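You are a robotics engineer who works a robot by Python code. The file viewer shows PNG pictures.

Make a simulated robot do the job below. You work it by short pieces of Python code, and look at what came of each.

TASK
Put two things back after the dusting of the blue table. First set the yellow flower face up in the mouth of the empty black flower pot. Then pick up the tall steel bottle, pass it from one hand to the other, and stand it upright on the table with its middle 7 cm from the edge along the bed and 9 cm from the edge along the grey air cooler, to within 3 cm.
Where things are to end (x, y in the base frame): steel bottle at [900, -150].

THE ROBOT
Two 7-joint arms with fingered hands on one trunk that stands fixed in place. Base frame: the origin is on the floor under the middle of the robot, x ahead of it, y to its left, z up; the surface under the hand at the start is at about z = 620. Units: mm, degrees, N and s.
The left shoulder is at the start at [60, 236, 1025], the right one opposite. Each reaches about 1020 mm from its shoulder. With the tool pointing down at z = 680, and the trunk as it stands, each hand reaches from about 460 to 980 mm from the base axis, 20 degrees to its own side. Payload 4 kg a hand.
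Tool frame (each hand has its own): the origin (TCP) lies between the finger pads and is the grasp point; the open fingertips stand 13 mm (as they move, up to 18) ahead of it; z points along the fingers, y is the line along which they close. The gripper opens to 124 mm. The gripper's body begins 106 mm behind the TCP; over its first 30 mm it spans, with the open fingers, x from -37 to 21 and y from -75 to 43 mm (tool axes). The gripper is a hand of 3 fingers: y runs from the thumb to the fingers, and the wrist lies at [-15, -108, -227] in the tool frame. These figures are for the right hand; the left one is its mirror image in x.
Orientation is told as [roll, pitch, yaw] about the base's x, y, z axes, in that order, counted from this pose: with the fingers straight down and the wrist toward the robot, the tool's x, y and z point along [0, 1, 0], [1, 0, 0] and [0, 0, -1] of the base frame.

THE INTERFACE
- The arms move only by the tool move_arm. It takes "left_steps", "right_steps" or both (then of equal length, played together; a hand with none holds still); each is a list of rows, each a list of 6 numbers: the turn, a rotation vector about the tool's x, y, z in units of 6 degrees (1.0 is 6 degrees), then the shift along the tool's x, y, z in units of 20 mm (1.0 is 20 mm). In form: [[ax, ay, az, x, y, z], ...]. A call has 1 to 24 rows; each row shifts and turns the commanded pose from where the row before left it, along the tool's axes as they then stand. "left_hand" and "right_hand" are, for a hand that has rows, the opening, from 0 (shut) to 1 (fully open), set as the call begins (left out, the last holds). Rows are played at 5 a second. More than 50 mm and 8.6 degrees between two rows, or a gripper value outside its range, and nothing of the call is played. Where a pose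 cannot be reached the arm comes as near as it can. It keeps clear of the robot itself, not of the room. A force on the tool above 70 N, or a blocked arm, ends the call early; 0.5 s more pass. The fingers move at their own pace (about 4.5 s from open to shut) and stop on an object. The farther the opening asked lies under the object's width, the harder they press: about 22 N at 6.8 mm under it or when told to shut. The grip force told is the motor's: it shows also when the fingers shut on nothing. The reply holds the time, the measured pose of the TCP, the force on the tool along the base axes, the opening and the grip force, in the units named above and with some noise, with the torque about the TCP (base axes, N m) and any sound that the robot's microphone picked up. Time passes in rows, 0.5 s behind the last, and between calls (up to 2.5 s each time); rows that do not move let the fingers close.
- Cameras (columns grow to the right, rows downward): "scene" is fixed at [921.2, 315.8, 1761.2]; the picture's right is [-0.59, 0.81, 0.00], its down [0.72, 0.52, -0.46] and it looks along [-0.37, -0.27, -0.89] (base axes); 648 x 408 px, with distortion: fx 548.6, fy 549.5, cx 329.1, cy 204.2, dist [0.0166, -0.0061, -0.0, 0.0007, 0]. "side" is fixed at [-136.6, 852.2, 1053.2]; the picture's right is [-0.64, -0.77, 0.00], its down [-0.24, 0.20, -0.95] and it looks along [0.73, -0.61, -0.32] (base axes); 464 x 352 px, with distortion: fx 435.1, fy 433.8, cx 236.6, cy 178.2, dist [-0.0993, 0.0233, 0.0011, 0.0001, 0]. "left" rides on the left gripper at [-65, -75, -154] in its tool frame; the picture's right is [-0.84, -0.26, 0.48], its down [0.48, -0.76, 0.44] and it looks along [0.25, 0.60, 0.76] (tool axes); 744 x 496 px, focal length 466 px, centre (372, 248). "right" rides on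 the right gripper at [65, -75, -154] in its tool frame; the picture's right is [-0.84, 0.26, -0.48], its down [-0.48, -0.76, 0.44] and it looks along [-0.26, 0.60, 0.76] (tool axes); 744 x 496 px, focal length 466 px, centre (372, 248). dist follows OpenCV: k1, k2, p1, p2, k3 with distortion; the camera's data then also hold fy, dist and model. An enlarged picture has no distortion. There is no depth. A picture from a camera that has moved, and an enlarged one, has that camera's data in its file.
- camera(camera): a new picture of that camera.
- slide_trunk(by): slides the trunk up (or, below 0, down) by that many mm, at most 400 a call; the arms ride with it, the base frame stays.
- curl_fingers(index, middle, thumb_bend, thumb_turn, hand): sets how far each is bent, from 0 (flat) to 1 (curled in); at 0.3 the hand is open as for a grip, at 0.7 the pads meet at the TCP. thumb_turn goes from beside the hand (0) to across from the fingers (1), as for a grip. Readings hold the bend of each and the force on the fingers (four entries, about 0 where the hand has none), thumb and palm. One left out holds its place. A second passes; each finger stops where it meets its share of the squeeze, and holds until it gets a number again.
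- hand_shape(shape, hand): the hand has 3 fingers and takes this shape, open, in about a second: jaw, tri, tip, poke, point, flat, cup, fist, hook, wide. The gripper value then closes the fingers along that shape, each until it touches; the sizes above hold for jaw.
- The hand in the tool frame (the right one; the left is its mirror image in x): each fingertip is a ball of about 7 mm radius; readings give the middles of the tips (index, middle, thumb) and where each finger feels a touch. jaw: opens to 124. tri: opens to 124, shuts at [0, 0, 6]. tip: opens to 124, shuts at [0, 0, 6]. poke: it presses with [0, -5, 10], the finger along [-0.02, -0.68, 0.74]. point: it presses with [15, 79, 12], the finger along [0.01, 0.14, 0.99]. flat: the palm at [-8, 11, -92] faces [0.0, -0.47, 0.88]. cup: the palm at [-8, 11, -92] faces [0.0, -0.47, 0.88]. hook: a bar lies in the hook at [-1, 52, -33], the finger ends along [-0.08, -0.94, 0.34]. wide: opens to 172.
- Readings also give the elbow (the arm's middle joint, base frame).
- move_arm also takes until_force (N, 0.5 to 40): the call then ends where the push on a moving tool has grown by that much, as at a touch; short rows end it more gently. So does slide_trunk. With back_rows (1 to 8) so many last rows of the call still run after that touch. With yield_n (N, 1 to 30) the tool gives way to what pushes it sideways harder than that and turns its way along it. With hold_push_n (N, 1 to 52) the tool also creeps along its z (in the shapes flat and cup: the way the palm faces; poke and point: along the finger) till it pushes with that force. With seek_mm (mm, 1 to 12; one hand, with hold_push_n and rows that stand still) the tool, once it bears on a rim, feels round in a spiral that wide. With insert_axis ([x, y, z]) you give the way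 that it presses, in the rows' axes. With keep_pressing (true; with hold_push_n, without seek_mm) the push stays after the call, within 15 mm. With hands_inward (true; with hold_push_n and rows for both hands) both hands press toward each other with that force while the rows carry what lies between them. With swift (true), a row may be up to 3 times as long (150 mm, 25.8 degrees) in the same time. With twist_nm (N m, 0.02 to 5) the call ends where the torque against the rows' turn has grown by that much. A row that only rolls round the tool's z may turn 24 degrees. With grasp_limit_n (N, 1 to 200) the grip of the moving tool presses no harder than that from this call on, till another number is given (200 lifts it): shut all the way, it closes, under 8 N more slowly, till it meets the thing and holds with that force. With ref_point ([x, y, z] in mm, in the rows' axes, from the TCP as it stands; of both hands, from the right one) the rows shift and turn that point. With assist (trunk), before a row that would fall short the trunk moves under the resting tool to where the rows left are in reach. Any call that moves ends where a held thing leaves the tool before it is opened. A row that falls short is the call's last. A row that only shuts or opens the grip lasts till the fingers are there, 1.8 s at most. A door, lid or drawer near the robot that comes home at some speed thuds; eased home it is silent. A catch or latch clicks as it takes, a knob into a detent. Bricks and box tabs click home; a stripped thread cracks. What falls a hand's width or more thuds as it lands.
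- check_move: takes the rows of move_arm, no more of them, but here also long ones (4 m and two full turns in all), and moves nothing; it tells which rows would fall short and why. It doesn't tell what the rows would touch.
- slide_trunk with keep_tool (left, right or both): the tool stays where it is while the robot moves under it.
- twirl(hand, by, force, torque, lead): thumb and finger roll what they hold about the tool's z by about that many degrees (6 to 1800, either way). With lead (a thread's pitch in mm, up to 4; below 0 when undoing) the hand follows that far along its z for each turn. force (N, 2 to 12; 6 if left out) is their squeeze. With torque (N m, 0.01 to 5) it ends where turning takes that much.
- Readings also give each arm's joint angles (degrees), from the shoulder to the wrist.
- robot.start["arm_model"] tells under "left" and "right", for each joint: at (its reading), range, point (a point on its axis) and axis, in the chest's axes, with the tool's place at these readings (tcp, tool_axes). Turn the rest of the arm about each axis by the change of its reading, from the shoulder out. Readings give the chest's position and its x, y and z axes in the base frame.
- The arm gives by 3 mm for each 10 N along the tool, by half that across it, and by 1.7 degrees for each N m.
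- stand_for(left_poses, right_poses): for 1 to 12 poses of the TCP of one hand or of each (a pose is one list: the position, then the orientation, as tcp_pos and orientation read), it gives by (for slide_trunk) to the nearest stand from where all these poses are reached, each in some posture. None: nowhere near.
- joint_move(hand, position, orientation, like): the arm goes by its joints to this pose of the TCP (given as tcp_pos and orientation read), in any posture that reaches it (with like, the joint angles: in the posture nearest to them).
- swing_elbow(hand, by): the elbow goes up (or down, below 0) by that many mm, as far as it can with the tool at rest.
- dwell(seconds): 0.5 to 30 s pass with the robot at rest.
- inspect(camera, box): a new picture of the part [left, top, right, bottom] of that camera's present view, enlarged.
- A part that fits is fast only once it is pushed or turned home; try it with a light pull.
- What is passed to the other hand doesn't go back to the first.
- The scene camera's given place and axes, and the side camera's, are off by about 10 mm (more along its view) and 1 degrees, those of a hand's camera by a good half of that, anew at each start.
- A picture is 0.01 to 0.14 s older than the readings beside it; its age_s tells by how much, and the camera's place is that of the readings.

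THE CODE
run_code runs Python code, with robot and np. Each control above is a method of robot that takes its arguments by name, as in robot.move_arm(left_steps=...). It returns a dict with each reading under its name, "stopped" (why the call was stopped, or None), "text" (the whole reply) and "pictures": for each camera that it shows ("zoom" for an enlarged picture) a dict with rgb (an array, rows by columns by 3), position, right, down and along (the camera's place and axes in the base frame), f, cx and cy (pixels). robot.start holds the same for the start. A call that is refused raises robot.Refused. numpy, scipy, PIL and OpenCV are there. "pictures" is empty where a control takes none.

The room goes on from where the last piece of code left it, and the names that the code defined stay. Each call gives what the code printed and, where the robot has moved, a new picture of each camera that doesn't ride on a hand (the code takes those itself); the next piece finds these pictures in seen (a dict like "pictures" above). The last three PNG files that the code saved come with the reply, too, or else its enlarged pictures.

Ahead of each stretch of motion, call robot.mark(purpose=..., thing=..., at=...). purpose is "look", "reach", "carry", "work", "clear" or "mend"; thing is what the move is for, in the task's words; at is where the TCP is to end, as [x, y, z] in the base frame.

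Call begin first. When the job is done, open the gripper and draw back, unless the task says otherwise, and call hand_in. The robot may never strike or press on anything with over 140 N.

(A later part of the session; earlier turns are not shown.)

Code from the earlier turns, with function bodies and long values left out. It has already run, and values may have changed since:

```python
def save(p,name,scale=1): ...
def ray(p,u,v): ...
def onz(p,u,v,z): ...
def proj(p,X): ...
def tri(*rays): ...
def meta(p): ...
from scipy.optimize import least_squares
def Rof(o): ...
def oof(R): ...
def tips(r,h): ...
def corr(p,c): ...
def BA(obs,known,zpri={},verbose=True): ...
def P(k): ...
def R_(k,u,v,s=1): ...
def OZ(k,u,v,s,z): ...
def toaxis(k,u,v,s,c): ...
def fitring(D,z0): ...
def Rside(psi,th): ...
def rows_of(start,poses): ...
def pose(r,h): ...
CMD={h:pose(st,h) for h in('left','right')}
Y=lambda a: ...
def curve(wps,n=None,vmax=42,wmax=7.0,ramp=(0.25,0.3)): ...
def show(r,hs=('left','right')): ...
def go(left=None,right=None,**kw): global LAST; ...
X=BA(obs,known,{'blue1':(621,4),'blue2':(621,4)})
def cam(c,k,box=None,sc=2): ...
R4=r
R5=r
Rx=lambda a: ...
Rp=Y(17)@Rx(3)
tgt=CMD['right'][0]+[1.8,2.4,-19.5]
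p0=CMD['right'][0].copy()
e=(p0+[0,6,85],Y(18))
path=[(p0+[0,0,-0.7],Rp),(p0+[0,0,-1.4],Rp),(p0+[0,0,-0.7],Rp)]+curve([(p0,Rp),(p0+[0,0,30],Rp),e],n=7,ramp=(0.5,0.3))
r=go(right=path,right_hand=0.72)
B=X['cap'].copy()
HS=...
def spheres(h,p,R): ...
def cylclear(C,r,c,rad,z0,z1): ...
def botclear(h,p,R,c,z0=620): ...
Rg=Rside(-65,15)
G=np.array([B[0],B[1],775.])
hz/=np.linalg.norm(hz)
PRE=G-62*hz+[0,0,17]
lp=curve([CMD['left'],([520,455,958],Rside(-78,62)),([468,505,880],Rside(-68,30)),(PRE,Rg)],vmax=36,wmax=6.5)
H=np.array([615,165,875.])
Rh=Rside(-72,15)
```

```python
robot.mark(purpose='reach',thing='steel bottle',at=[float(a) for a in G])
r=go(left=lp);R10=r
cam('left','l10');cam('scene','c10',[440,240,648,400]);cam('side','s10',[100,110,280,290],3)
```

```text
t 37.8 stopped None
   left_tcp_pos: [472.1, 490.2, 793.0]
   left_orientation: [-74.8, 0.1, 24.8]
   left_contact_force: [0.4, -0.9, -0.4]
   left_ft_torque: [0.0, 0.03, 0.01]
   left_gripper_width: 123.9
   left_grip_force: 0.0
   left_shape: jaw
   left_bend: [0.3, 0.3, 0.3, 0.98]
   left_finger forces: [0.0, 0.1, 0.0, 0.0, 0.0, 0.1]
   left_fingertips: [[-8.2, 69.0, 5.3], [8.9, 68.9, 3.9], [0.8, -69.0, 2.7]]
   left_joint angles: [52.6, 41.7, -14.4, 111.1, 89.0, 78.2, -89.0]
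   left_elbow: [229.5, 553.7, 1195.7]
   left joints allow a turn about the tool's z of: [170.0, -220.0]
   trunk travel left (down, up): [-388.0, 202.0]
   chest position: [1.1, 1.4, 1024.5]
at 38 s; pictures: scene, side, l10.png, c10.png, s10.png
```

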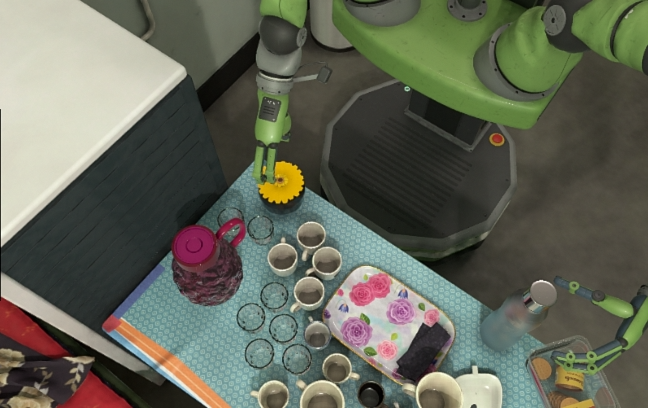

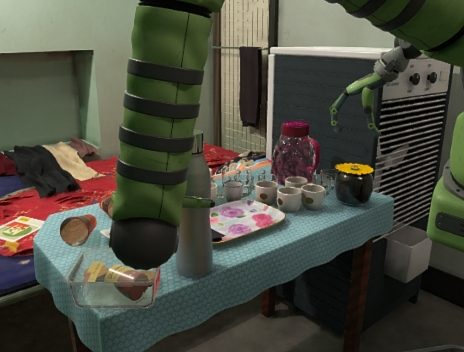

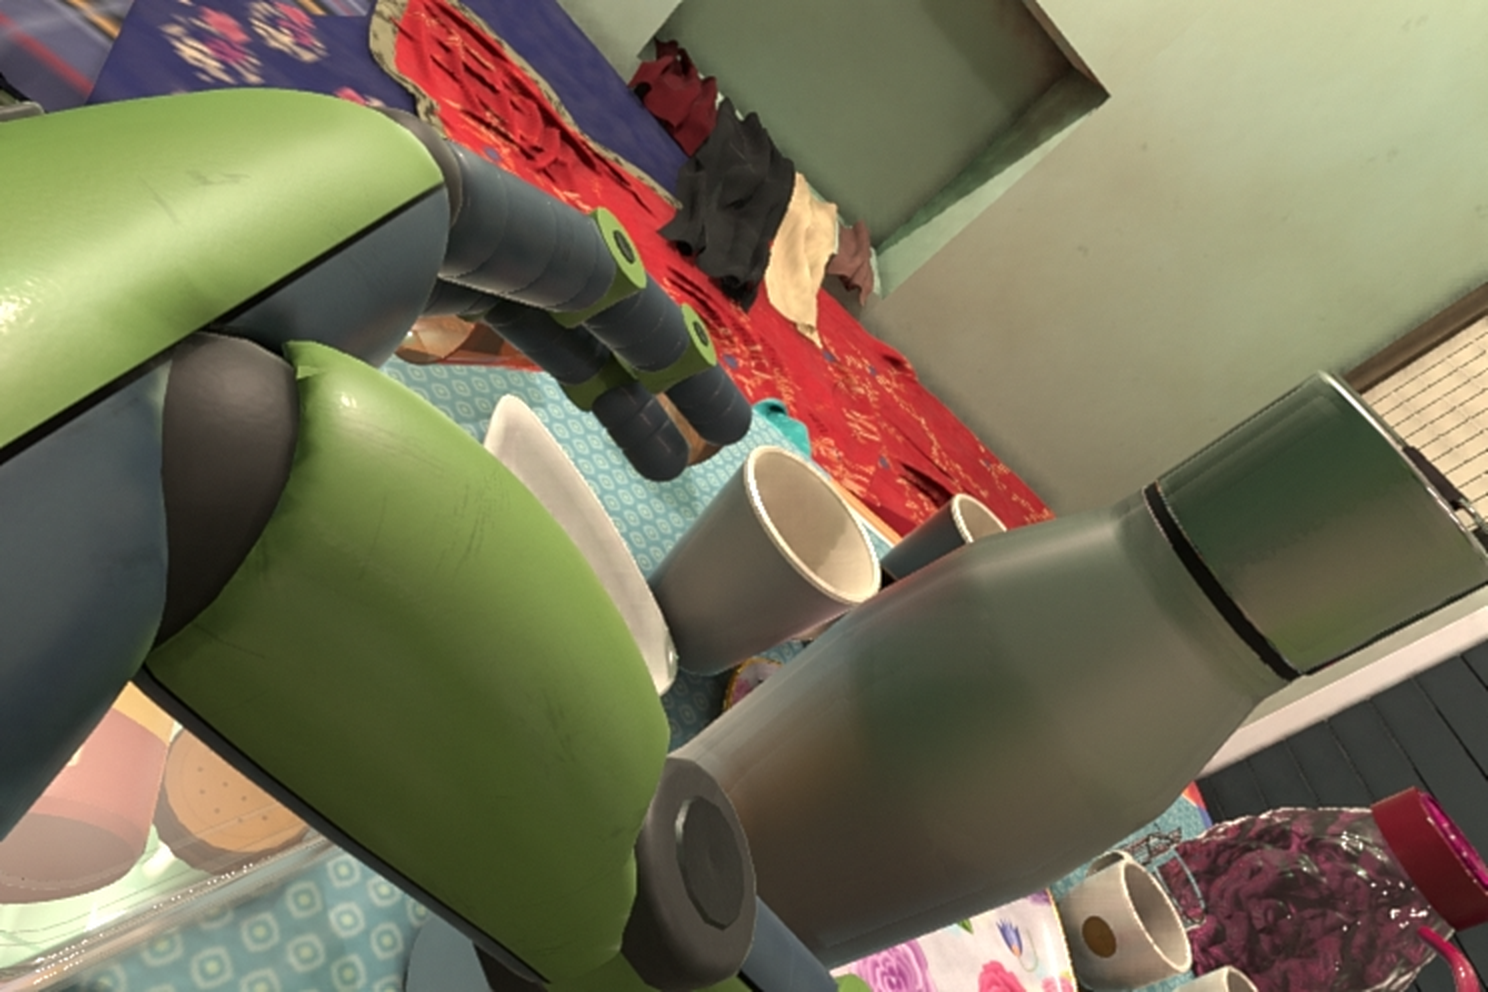

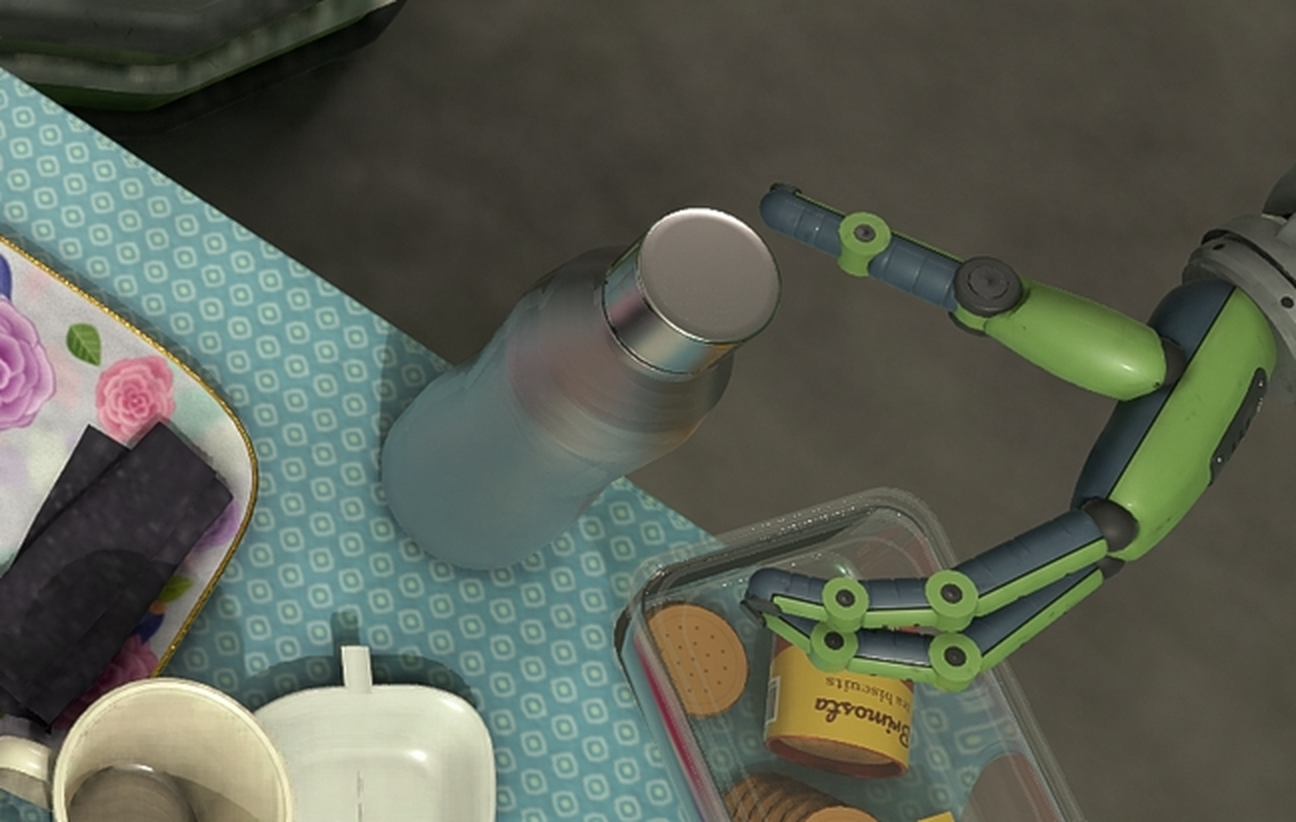

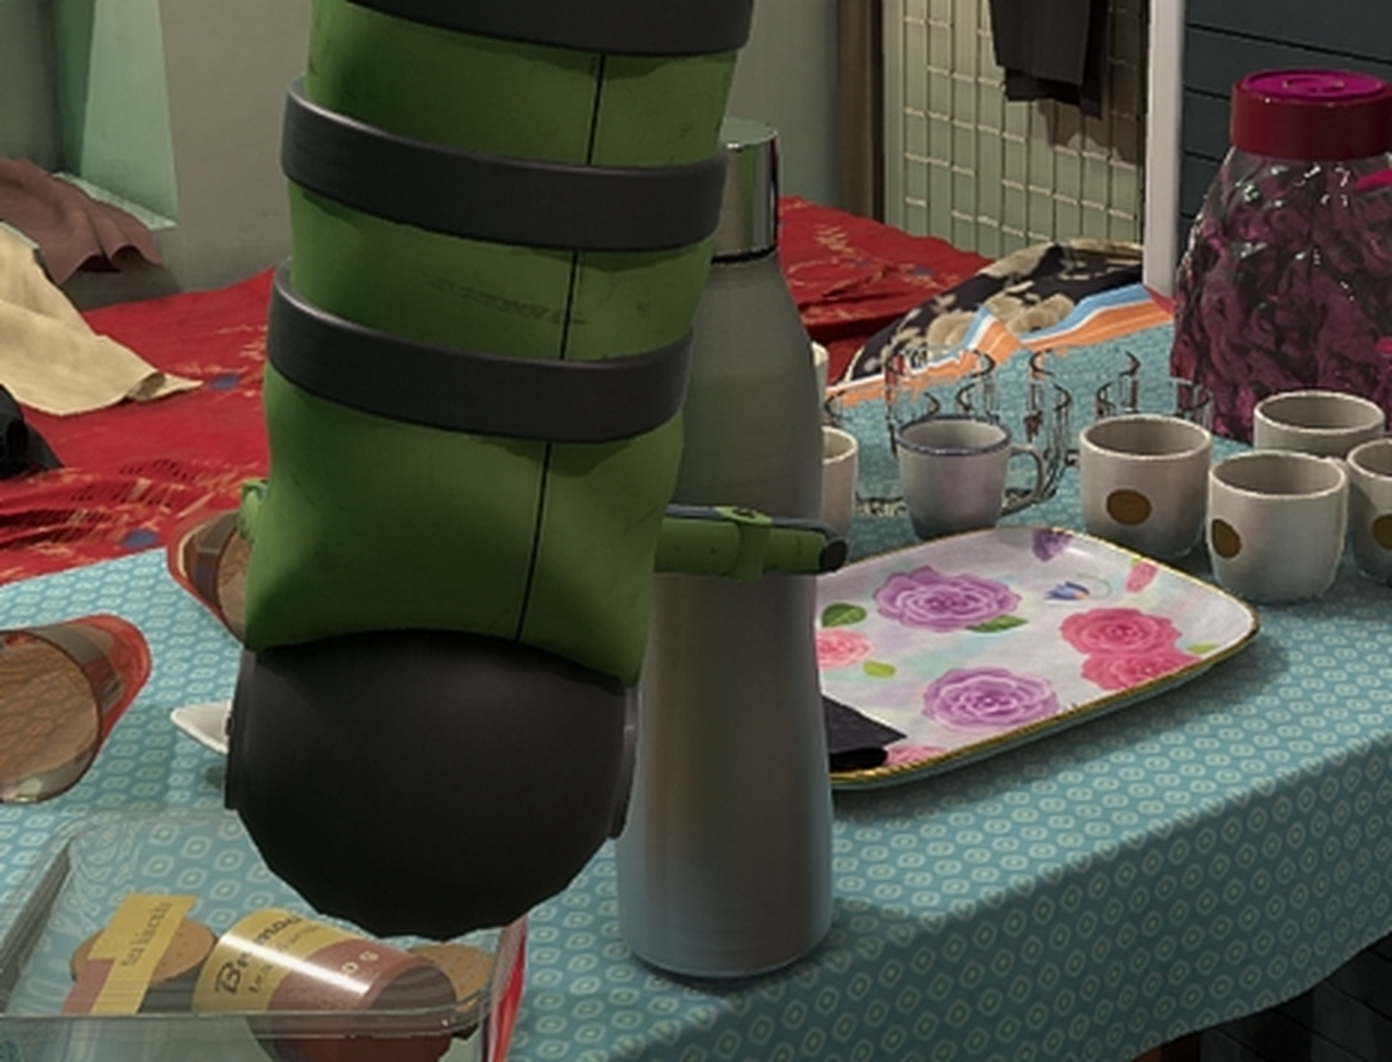

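```python
for uv in [(1152,482),(1300,677),(1322,372),(1487,590),(975,541),(1160,820),(760,680),(900,945)]: print(uv,toaxis('l10',*uv,2,B))
print(proj(P('c10'),tips(R10,'left'))*2,proj(P('c10'),B)*2)
def intool(k,u,v,s,r,h,xt):
    p,R=pose(r,h);o,d=R_(k,u,v,s);o=R.T@(o-p);d=R.T@d;return o+d*(xt-o[0])/d[0]
r2={'right_tcp_pos':[606,243.6,643.9],'right_orientation':[-0.1,-0.1,24.7]}
print('.35',intool('s4',903,309,3,R4,'right',9),intool('s4',797,38,3,R4,'right',12),intool('s4',947,478,3,R4,'right',0))
print('.49',intool('s2',690,510,3,r2,'right',9),intool('s2',640,249,3,r2,'right',12),intool('s2',800,657,3,r2,'right',0),'dip',intool('s2',186,453,3,r2,'right',18))
print('.58',intool('s5',670,342,3,R5,'right',9),intool('s5',830,580,3,R5,'right',0),'dip',intool('s5',82,308,3,R5,'right',18))
```

```text
(1152, 482) (21.1, 863.0)
(1300, 677) (22.8, 862.9)
(1322, 372) (20.7, 897.6)
(1487, 590) (24.1, 894.7)
(975, 541) (31.4, 827.2)
(1160, 820) (34.0, 827.0)
(760, 680) (33.6, 762.4)
(900, 945) (34.2, 760.8)
[[771.2 593.8]
 [771.1 606.7]
 [784.1 214.5]] [[711.2 275.7]]
.35 [  9.  -60.  -24.5] [ 12.  -44.5 -63. ] [  0.  -63.5   3.7]
.49 [  9.  -26.  -17.3] [ 12.  -19.1 -57.1] [ -0.  -39.6   6.6] dip [ 18.   50.9 -15.1]
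.58 [  9.  -14.9 -15.9] [  0.  -26.9   8.6] dip [ 18.   40.3 -12.4]
at 38 s; pictures: none, as the robot has not moved
```

```python
G=np.array([B[0]-0.6,B[1]-0.5,773.])-6.0*Rg[:,1]+10*hz
robot.mark(purpose='reach',thing='steel bottle',at=[float(a) for a in G])
r=go(left=curve([CMD['left'],(G,Rg)],n=6,ramp=(0.3,0.5)),left_hand=0.86)
if not r['stopped']:
    r=go(left=[CMD['left']]*2,left_hand=0.0)
R11=r
cam('left','l11');cam('scene','c11',[440,240,648,400]);cam('side','s11',[100,110,280,290],3)
```

```text
t 39.6 stopped None
   left_tcp_pos: [495.0, 423.1, 774.1]
   left_orientation: [-74.8, 0.1, 24.8]
   left_contact_force: [-0.3, 0.4, 0.7]
   left_ft_torque: [-0.01, 0.01, -0.01]
   left_gripper_width: 107.6
   left_grip_force: 0.0
   left_shape: jaw
   left_bend: [0.36, 0.36, 0.35, 0.99]
   left_finger forces: [0.0, 0.0, 0.1, 0.0, 0.0, 0.0]
   left_fingertips: [[-8.3, 59.2, 4.9], [8.8, 60.3, 4.4], [0.4, -62.0, 4.6]]
   left_joint angles: [49.2, 43.7, -11.0, 117.3, 95.8, 74.2, -97.0]
   left_elbow: [252.7, 543.7, 1188.2]
   left joints allow a turn about the tool's z of: [180.0, -230.0]
   trunk travel left (down, up): [-388.0, 202.0]
   chest position: [1.2, 1.3, 1024.5]
t 41.6 stopped None
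   left_tcp_pos: [494.8, 423.4, 774.0]
   left_orientation: [-74.8, 0.0, 25.1]
   left_contact_force: [-0.5, -0.6, 0.5]
   left_mean force: [0.07, -0.22, -0.11]
   left_ft_torque: [0.02, -0.03, -0.04]
   left_gripper_width: 82.5
   left_grip_force: 22.4
   left_shape: jaw
   left_bend: [0.46, 0.46, 0.41, 1.0]
   left_finger forces: [14.5, 8.1, 0.0, 0.0, 22.4, 0.1]
   left_fingertips: [[-7.7, 42.3, 5.2], [8.6, 43.8, 5.0], [0.0, -43.9, 8.4]]
   left_touch: [[-7.3, 39.9, 3.0], [9.2, 40.4, 4.1], [-3.4, -23.7, -20.8]]
   left_joint angles: [49.2, 43.7, -11.0, 117.3, 95.8, 74.2, -97.0]
   left_elbow: [252.7, 543.7, 1188.2]
   left joints allow a turn about the tool's z of: [180.0, -230.0]
   trunk travel left (down, up): [-388.0, 202.0]
   chest position: [1.1, 1.3, 1024.5]
at 42 s; pictures: scene, side, l11.png, c11.png, s11.png
```

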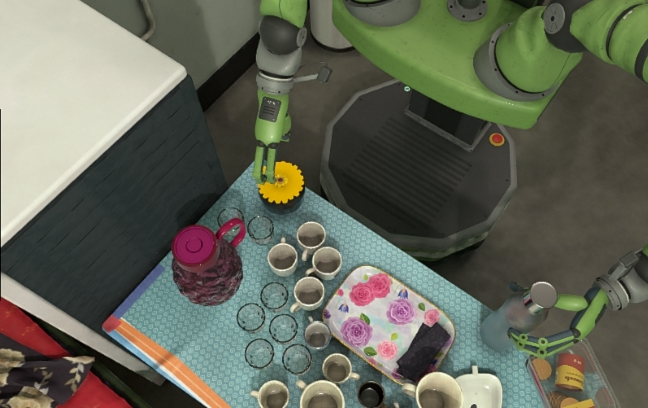

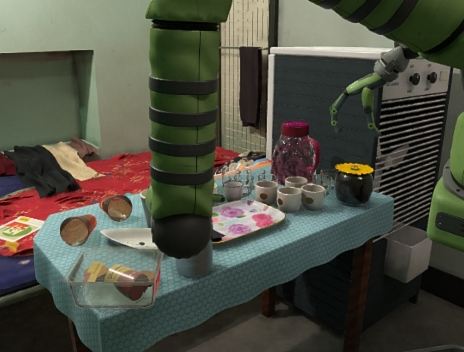

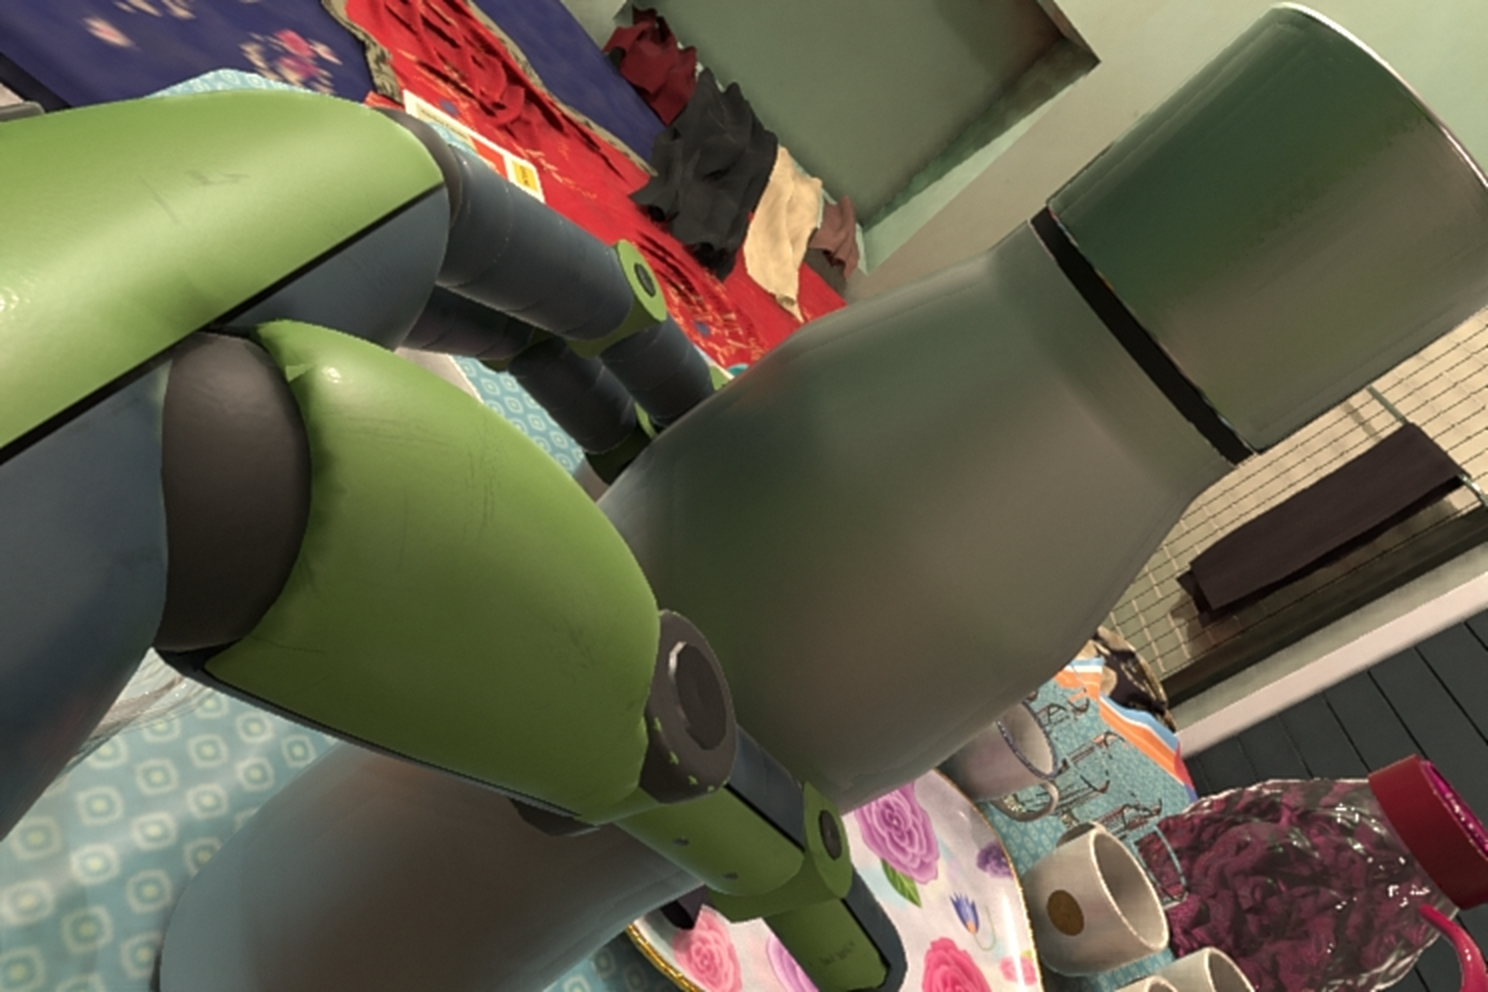

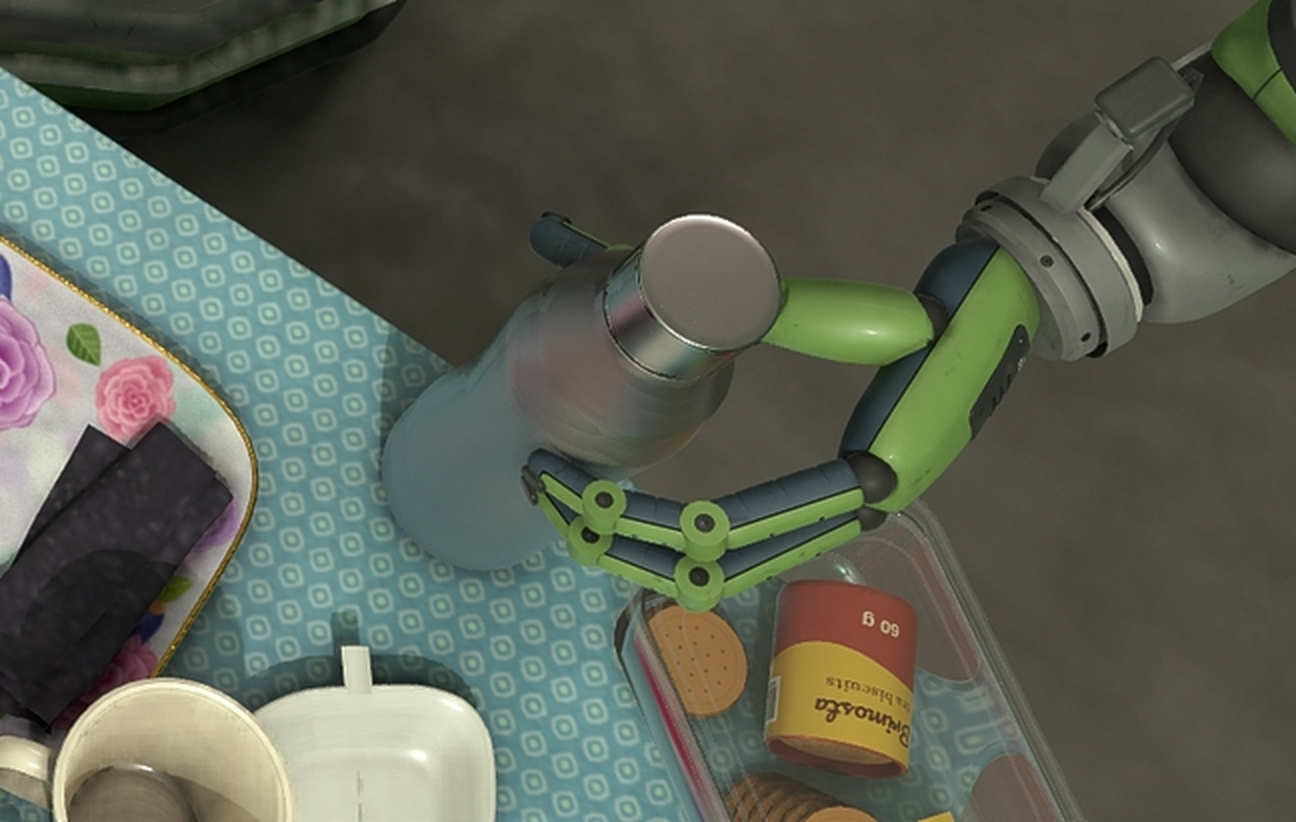

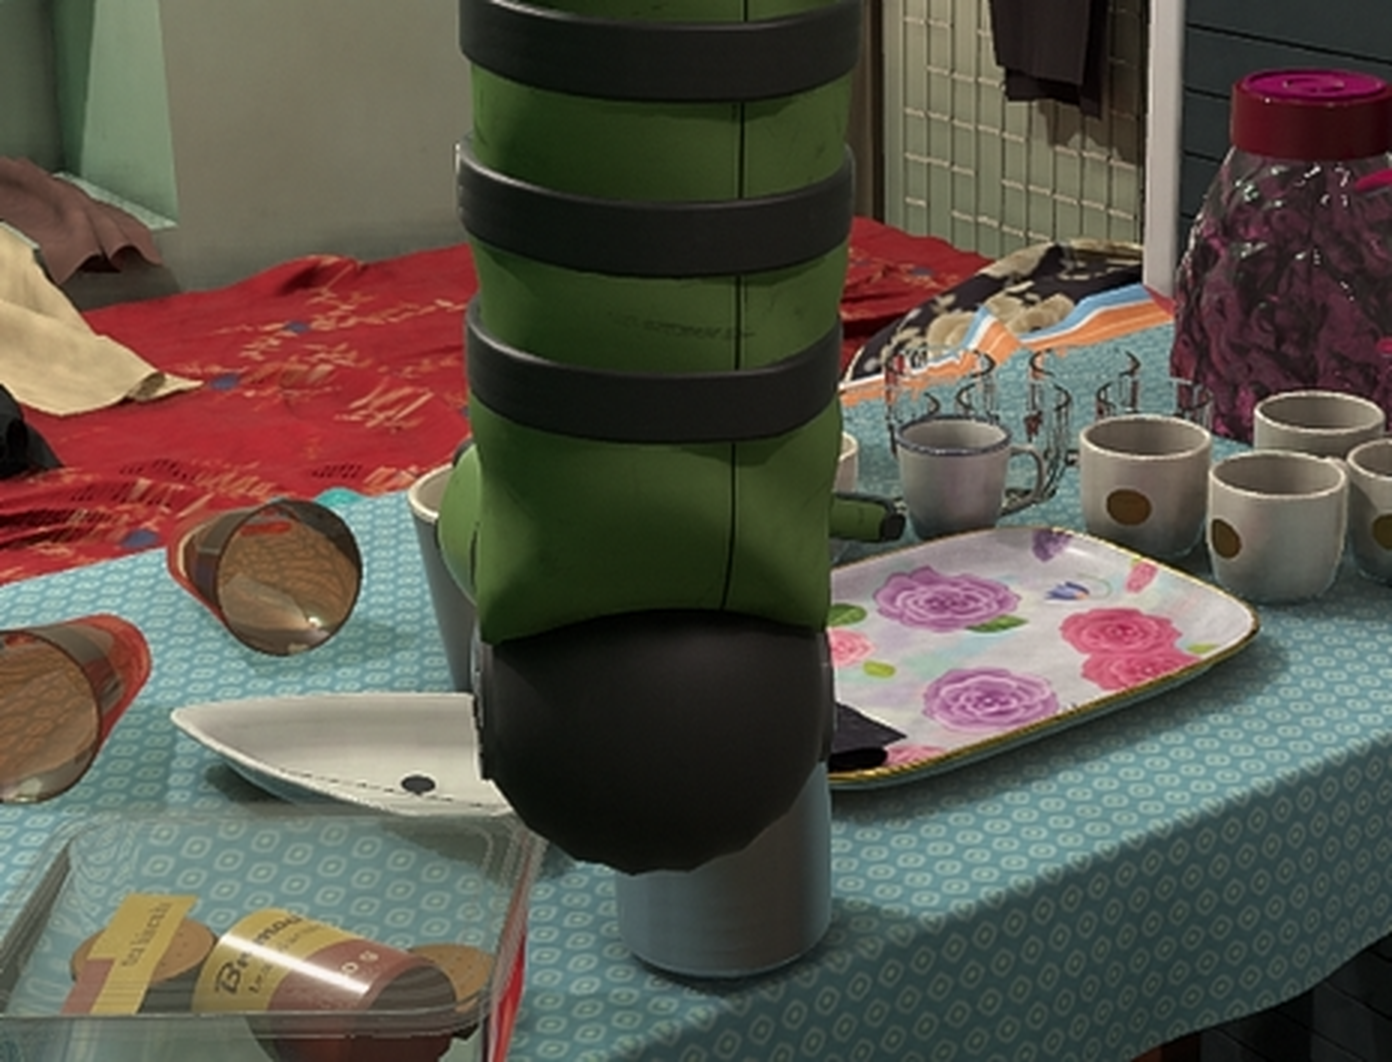

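```python
Rt=lambda yaw:Y(yaw)@Rx(-25)
g_t=np.array([0,6.7,-6.5])
pL,RL=pose(R11,'left');top_l=RL.T@(np.array([B[0]+1,B[1],896.5])-pL)
p0=CMD['left'][0]
H=np.array([615,165,873.])
topH=H+Rh@top_l;print(topH)
n=20
lp=curve([CMD['left'],(p0+[0,-1,40],Rg),(p0+[22,-45,88],Rside(-66,15)),([565,275,873],Rside(-69,15)),(H,Rh)],n=n,ramp=(0.4,0.35))
Rr=Rt(35)
pre=topH+[-4,-8,42]-Rr@g_t
rp=curve([CMD['right'],([535,-60,930],Y(22)@Rx(-8)),([572,50,1030],Y(29)@Rx(-19)),(pre,Rr)],n=n,ramp=(0.4,0.25))
for (p,R),(q,Q) in zip(lp,rp):
    t=p+R@top_l;C1,r1=spheres('left',p,R);C2,r2=spheres('right',q,Q)
    print(p,q,botclear('right',q,Q,t,t[2]-277),round((np.linalg.norm(C1[:,None]-C2[None],axis=2)-r1[:,None]-r2[None]).min()))
print(robot.check_move(left_steps=rows_of(CMD['left'],lp),right_steps=rows_of(CMD['right'],rp))['text'])
def rpose(x,y,zb,yaw): return (np.array([x,y,zb+276.5-15])-Rt(yaw)@g_t,Rt(yaw))
print(robot.check_move(right_steps=rows_of(CMD['right'],rp[4::5]+[rpose(*topH[:2],720,35),rpose(760,50,730,15),rpose(870,-30,730,2),rpose(900,-130,690,-8),rpose(900,-150,620,-8),rpose(900,-150,720,-8)]))['text'])
```

```text
[620.5 175.1 995.5]
[496.3 421.6 774.8] [ 519.8 -104.5  824.4] 461 467
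[496.3 421.6 780. ] [ 520.2 -103.1  829.8] 461 466
[496.3 421.5 788.7] [ 521.1 -100.7  838.7] 459 465
[496.3 421.1 800.9] [522.4 -97.  851.1] 457 462
[496.5 420.2 816.4] [524.2 -91.5 866.7] 451 457
[500.3 412.3 833.2] [526.9 -83.9 885.4] 435 444
[507.7 397.9 848.7] [530.4 -73.5 906.9] 409 420
[517.9 377.5 860.8] [535.1 -59.7 930.5] 375 389
[529.5 353.  866.1] [540.5 -43.5 954.6] 336 354
[540.9 328.1 869.8] [546.3 -26.1 977.7] 296 321
[552.3 303.  872.1] [552.7  -6.8 999.2] 257 291
[563.7 277.8 873. ] [ 560.1   15.1 1017.5] 212 263
[575.2 252.7 873. ] [ 568.8   40.7 1029. ] 165 237
[585.8 229.4 873. ] [ 578.5   68.5 1030. ] 118 195
[594.8 209.7 873. ] [ 588.5   96.3 1029.9] 80 160
[602.1 193.5 873. ] [ 597.5  121.2 1029.7] 58 135
[607.8 181.  873. ] [ 604.6  140.5 1029.4] 52 119
[611.8 172.1 873. ] [ 609.7  154.3 1029. ] 53 109
[614.2 166.7 873. ] [ 612.7  162.5 1028.8] 44 103
[615. 165. 873.] [ 613.7  165.2 1028.8] 41 101
every row is in reach
left fingertips at the last pose, as now bent (base frame): [[658.0, 172.0, 880.0], [658.0, 177.0, 864.0], [576.0, 144.0, 871.0]]
right fingertips at the last pose, as now bent (base frame): [[649.0, 199.0, 1048.0], [659.0, 185.0, 1048.0], [576.0, 138.0, 1005.0]]
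every row is in reach
right fingertips at the last pose, as now bent (base frame): [[946.0, -150.0, 992.0], [944.0, -167.0, 992.0], [851.0, -145.0, 949.0]]
at 42 s; pictures: scene, side
```

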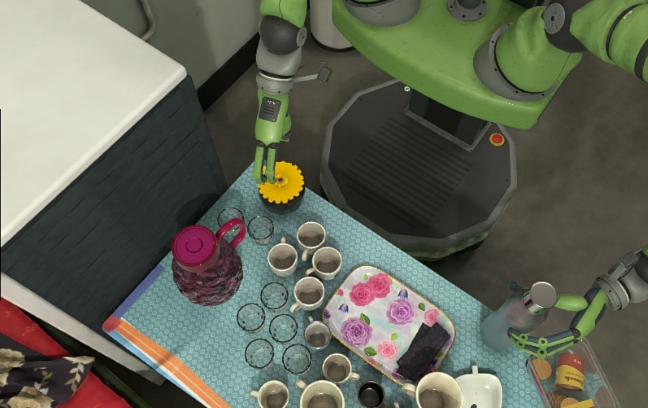

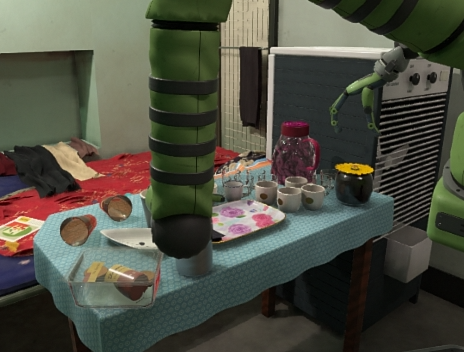

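```python
robot.mark(purpose='carry',thing='steel bottle',at=[float(a) for a in H])
r=go(left=lp,right=rp);R12=r
cam('left','l12');cam('right','r12');cam('scene','c12',[270,170,520,380])
```

```text
t 46.2 stopped None
   left_tcp_pos: [615.5, 165.1, 872.7]
   left_orientation: [-75.0, 0.2, 18.3]
   left_contact_force: [0.1, 0.1, -2.8]
   left_ft_torque: [-0.02, -0.02, 0.02]
   left_gripper_width: 81.5
   left_grip_force: 22.4
   left_shape: jaw
   left_bend: [0.47, 0.46, 0.42, 1.0]
   left_finger forces: [14.6, 6.4, 0.0, 0.0, 20.5, 0.1]
   left_fingertips: [[-6.3, 44.0, 4.2], [9.8, 44.3, 5.7], [1.2, -45.0, 6.5]]
   left_touch: [[-7.3, 39.6, 2.2], [9.2, 39.0, 4.2], [-2.8, -22.6, -22.8]]
   left_joint angles: [21.2, 38.2, 1.8, 127.6, 126.2, 57.6, -105.5]
   left_elbow: [319.4, 425.6, 1259.0]
   right_tcp_pos: [614.4, 164.2, 1030.1]
   right_orientation: [-0.1, -25.0, 34.8]
   right_contact_force: [0.2, 1.0, 0.0]
   right_ft_torque: [0.01, 0.0, 0.0]
   right_gripper_width: 89.1
   right_grip_force: 0.0
   right_shape: jaw
   right_bend: [0.41, 0.41, 0.42, 0.99]
   right_finger forces: [0.1, 0.0, 0.0, 0.0, 0.0, 0.1]
   right_fingertips: [[7.7, 53.1, 4.8], [-9.0, 52.1, 4.9], [-0.3, -51.8, 4.5]]
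   right_joint angles: [-58.7, 34.0, -26.3, 108.1, 7.8, -9.8, -9.4]
   right_elbow: [203.4, -149.7, 1386.5]
   left joints allow a turn about the tool's z of: [110.0, -50.0]
   right joints allow a turn about the tool's z of: [200.0, -200.0]
   trunk travel left (down, up): [-388.0, 202.0]
   chest position: [1.8, 0.7, 1025.6]
at 46 s; pictures: scene, side, l12.png, r12.png, c12.png
```

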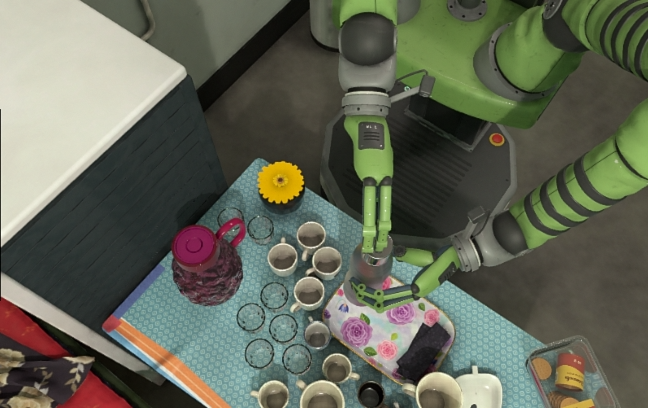

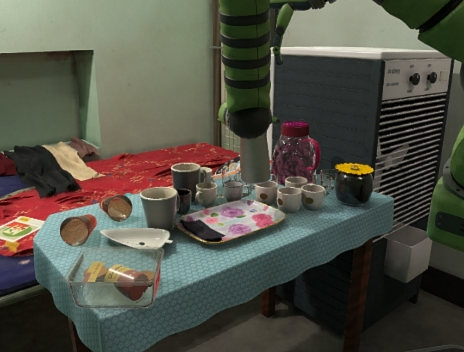

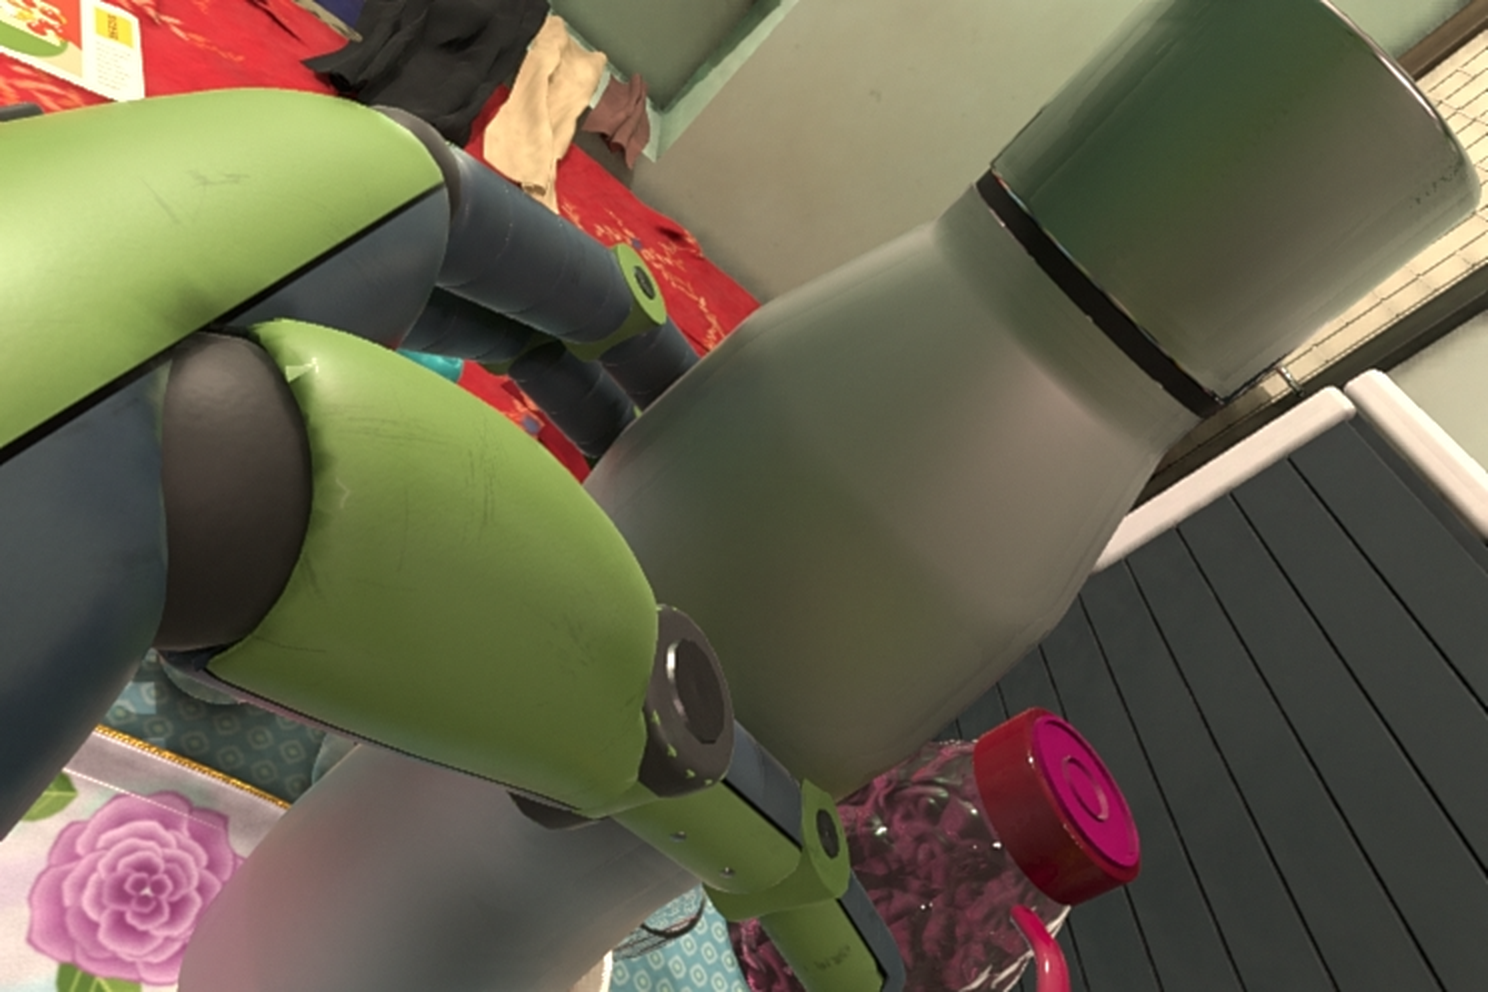

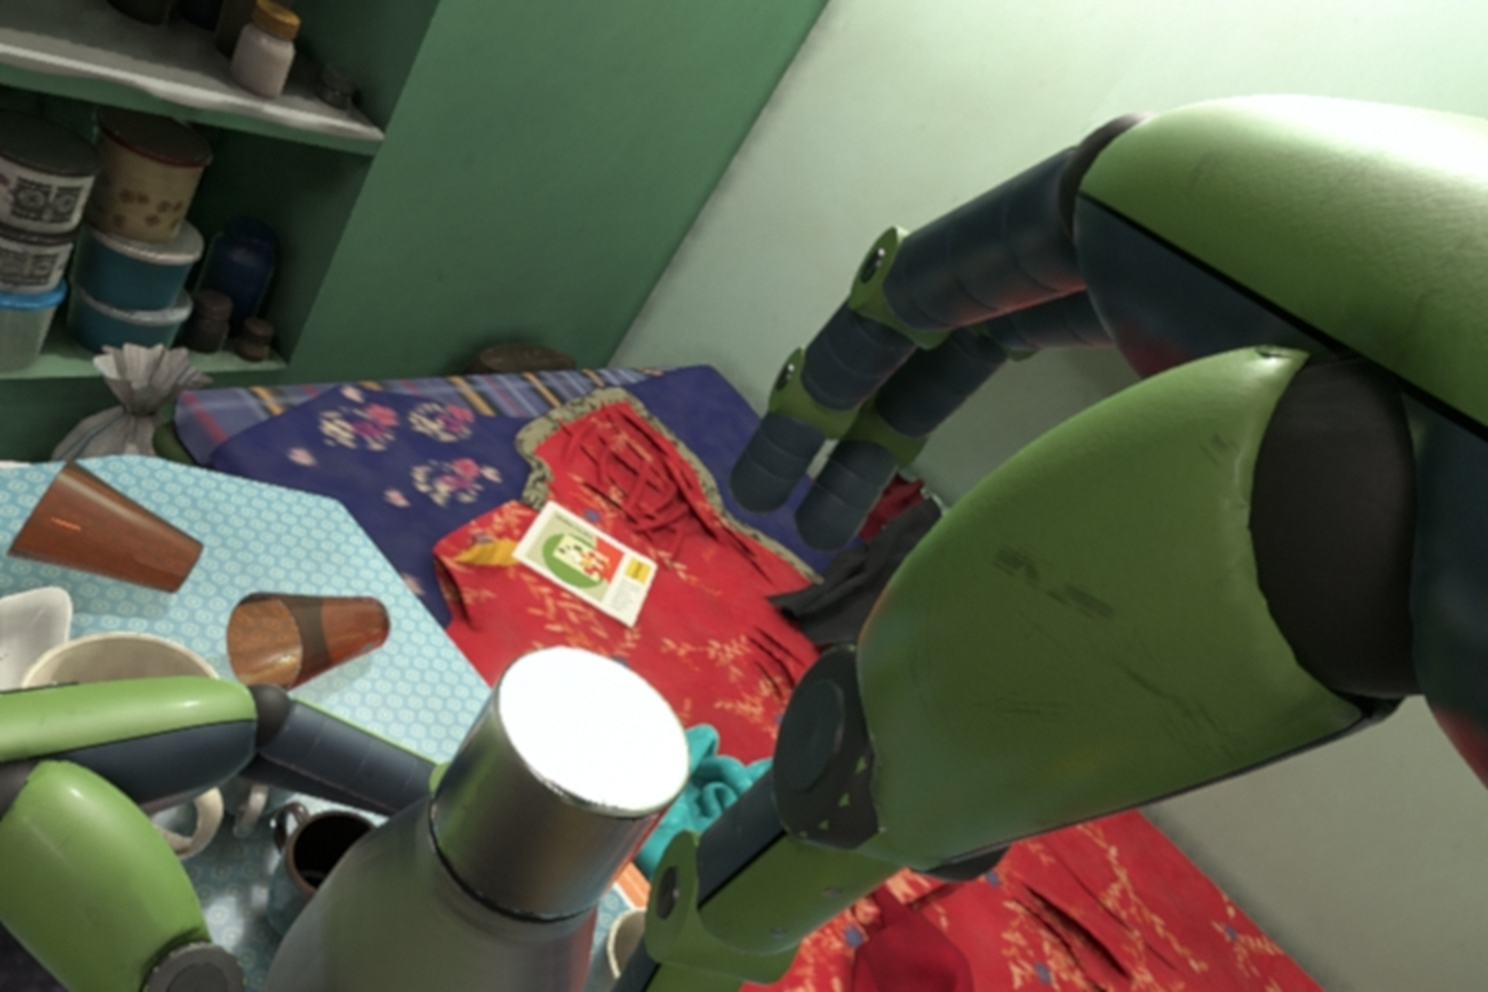

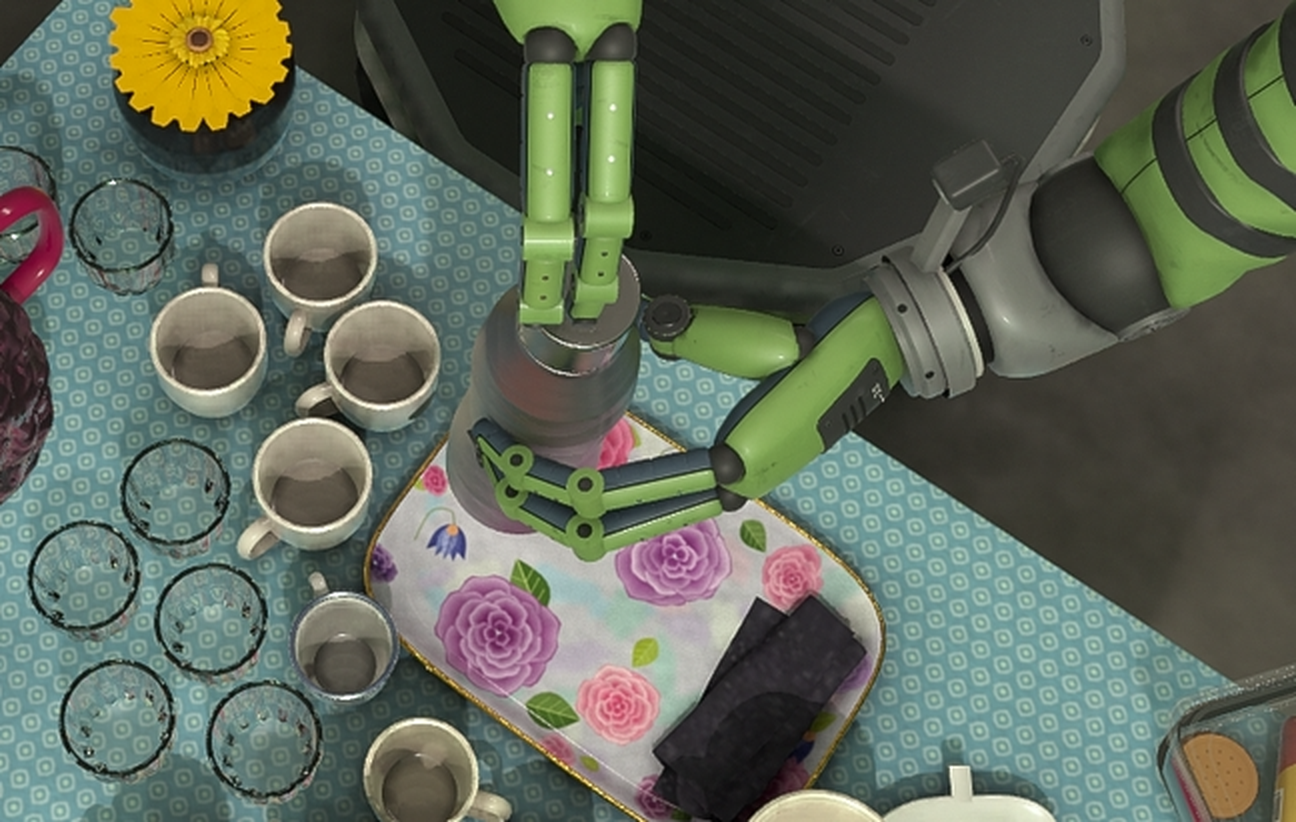

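```python
cam('side','s12',[205,100,305,195],3);cam('scene','c12b',[325,225,425,320]);cam('left','l12b')
PS=np.array([0,1.5,34,35,42,68,80,94,110,124,162,198,238,272,276.5]);PR=np.array([21.5,22.3,22.2,21.3,21.6,31.8,33.8,34.6,34.4,33.7,31.5,34.3,36.3,35.8,33])
def axis_of(x): a=np.array([x[3],x[4],-1.]);return a/np.linalg.norm(a)
def fitbottle(sil,rings,x0):
    ss=np.linspace(0,276.5,554);rr=np.interp(ss,PS,PR)
    S=[R_(*q) for q in sil];Rn=[(R_(*q[:4]),q[4],q[5]) for q in rings]
    def res(x):
        a=axis_of(x);out=[]
        for o,d in S:
            t=np.linspace(-200,200,1601)+(x[:3]+a*138-o)@d;q=o+t[:,None]*d-x[:3];s=q@a;rad=np.linalg.norm(q-s[:,None]*a,axis=1)
            e=rad-np.interp(s,PS,PR)+np.maximum(0,-s)*2+np.maximum(0,s-276.5)*2;out.append(e.min())
        for (o,d),s,r in Rn:
            c=x[:3]+a*s;u=np.cross(a,[1,0,0]);u/=np.linalg.norm(u);v=np.cross(a,u);th=np.linspace(0,2*np.pi,1440)
            Q=c+r*(np.cos(th)[:,None]*u+np.sin(th)[:,None]*v);out.append(np.linalg.norm(np.cross(Q-o,d),axis=1).min())
        return np.array(out)
    s=least_squares(res,x0,x_scale=[1,1,1,.01,.01],diff_step=None,loss='soft_l1')
    print('top',s.x[:3],'bottom',s.x[:3]+276.5*axis_of(s.x),'lean',np.degrees(np.arccos(-axis_of(s.x)[2])).round(1),'res',s.fun);return s.x
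sil=[('l12',*uv,2) for uv in [(1050,108),(1130,30),(1300,345),(1420,255),(840,268),(680,380),(1125,520),(960,722),(260,835),(660,915)]]+[('r12',*uv,2) for uv in [(465,735),(640,850),(340,858),(585,960)]]+[('c12',*uv,2) for uv in [(448,460),(640,360),(475,350)]]
rings=[('r12',*uv,2,0,22) for uv in [(565,647),(510,667),(497,705),(640,680),(690,760),(640,815),(550,785)]]+[('l12',*uv,2,0,22) for uv in [(1330,0),(1420,85),(1478,170)]]+[('l12',*uv,2,34,22.2) for uv in [(1100,280),(1030,208),(1180,365)]]+[('r12',*uv,2,34,22.2) for uv in [(455,870),(520,915)]]
xb=fitbottle(sil,rings,np.r_[topH+[4,2,0],0.0,0.0])
```

```text
top [623.7 185.9 994.9] bottom [612.7 168.3 719.2] lean 4.3 res [-0.1 -0.5 -0.6 -0.3  0.5  0.2  0.2  0.6  0.7  0.7  0.2  0.3  0.1 -0.6  0.6 -0.5 -0.1  0.2  0.2  0.2  0.3  0.   0.4  0.1  0.4  0.4  0.3  0.6  0.2  0.5  0.8
  0.4]
at 46 s; pictures: s12.png, c12b.png, l12b.png
```

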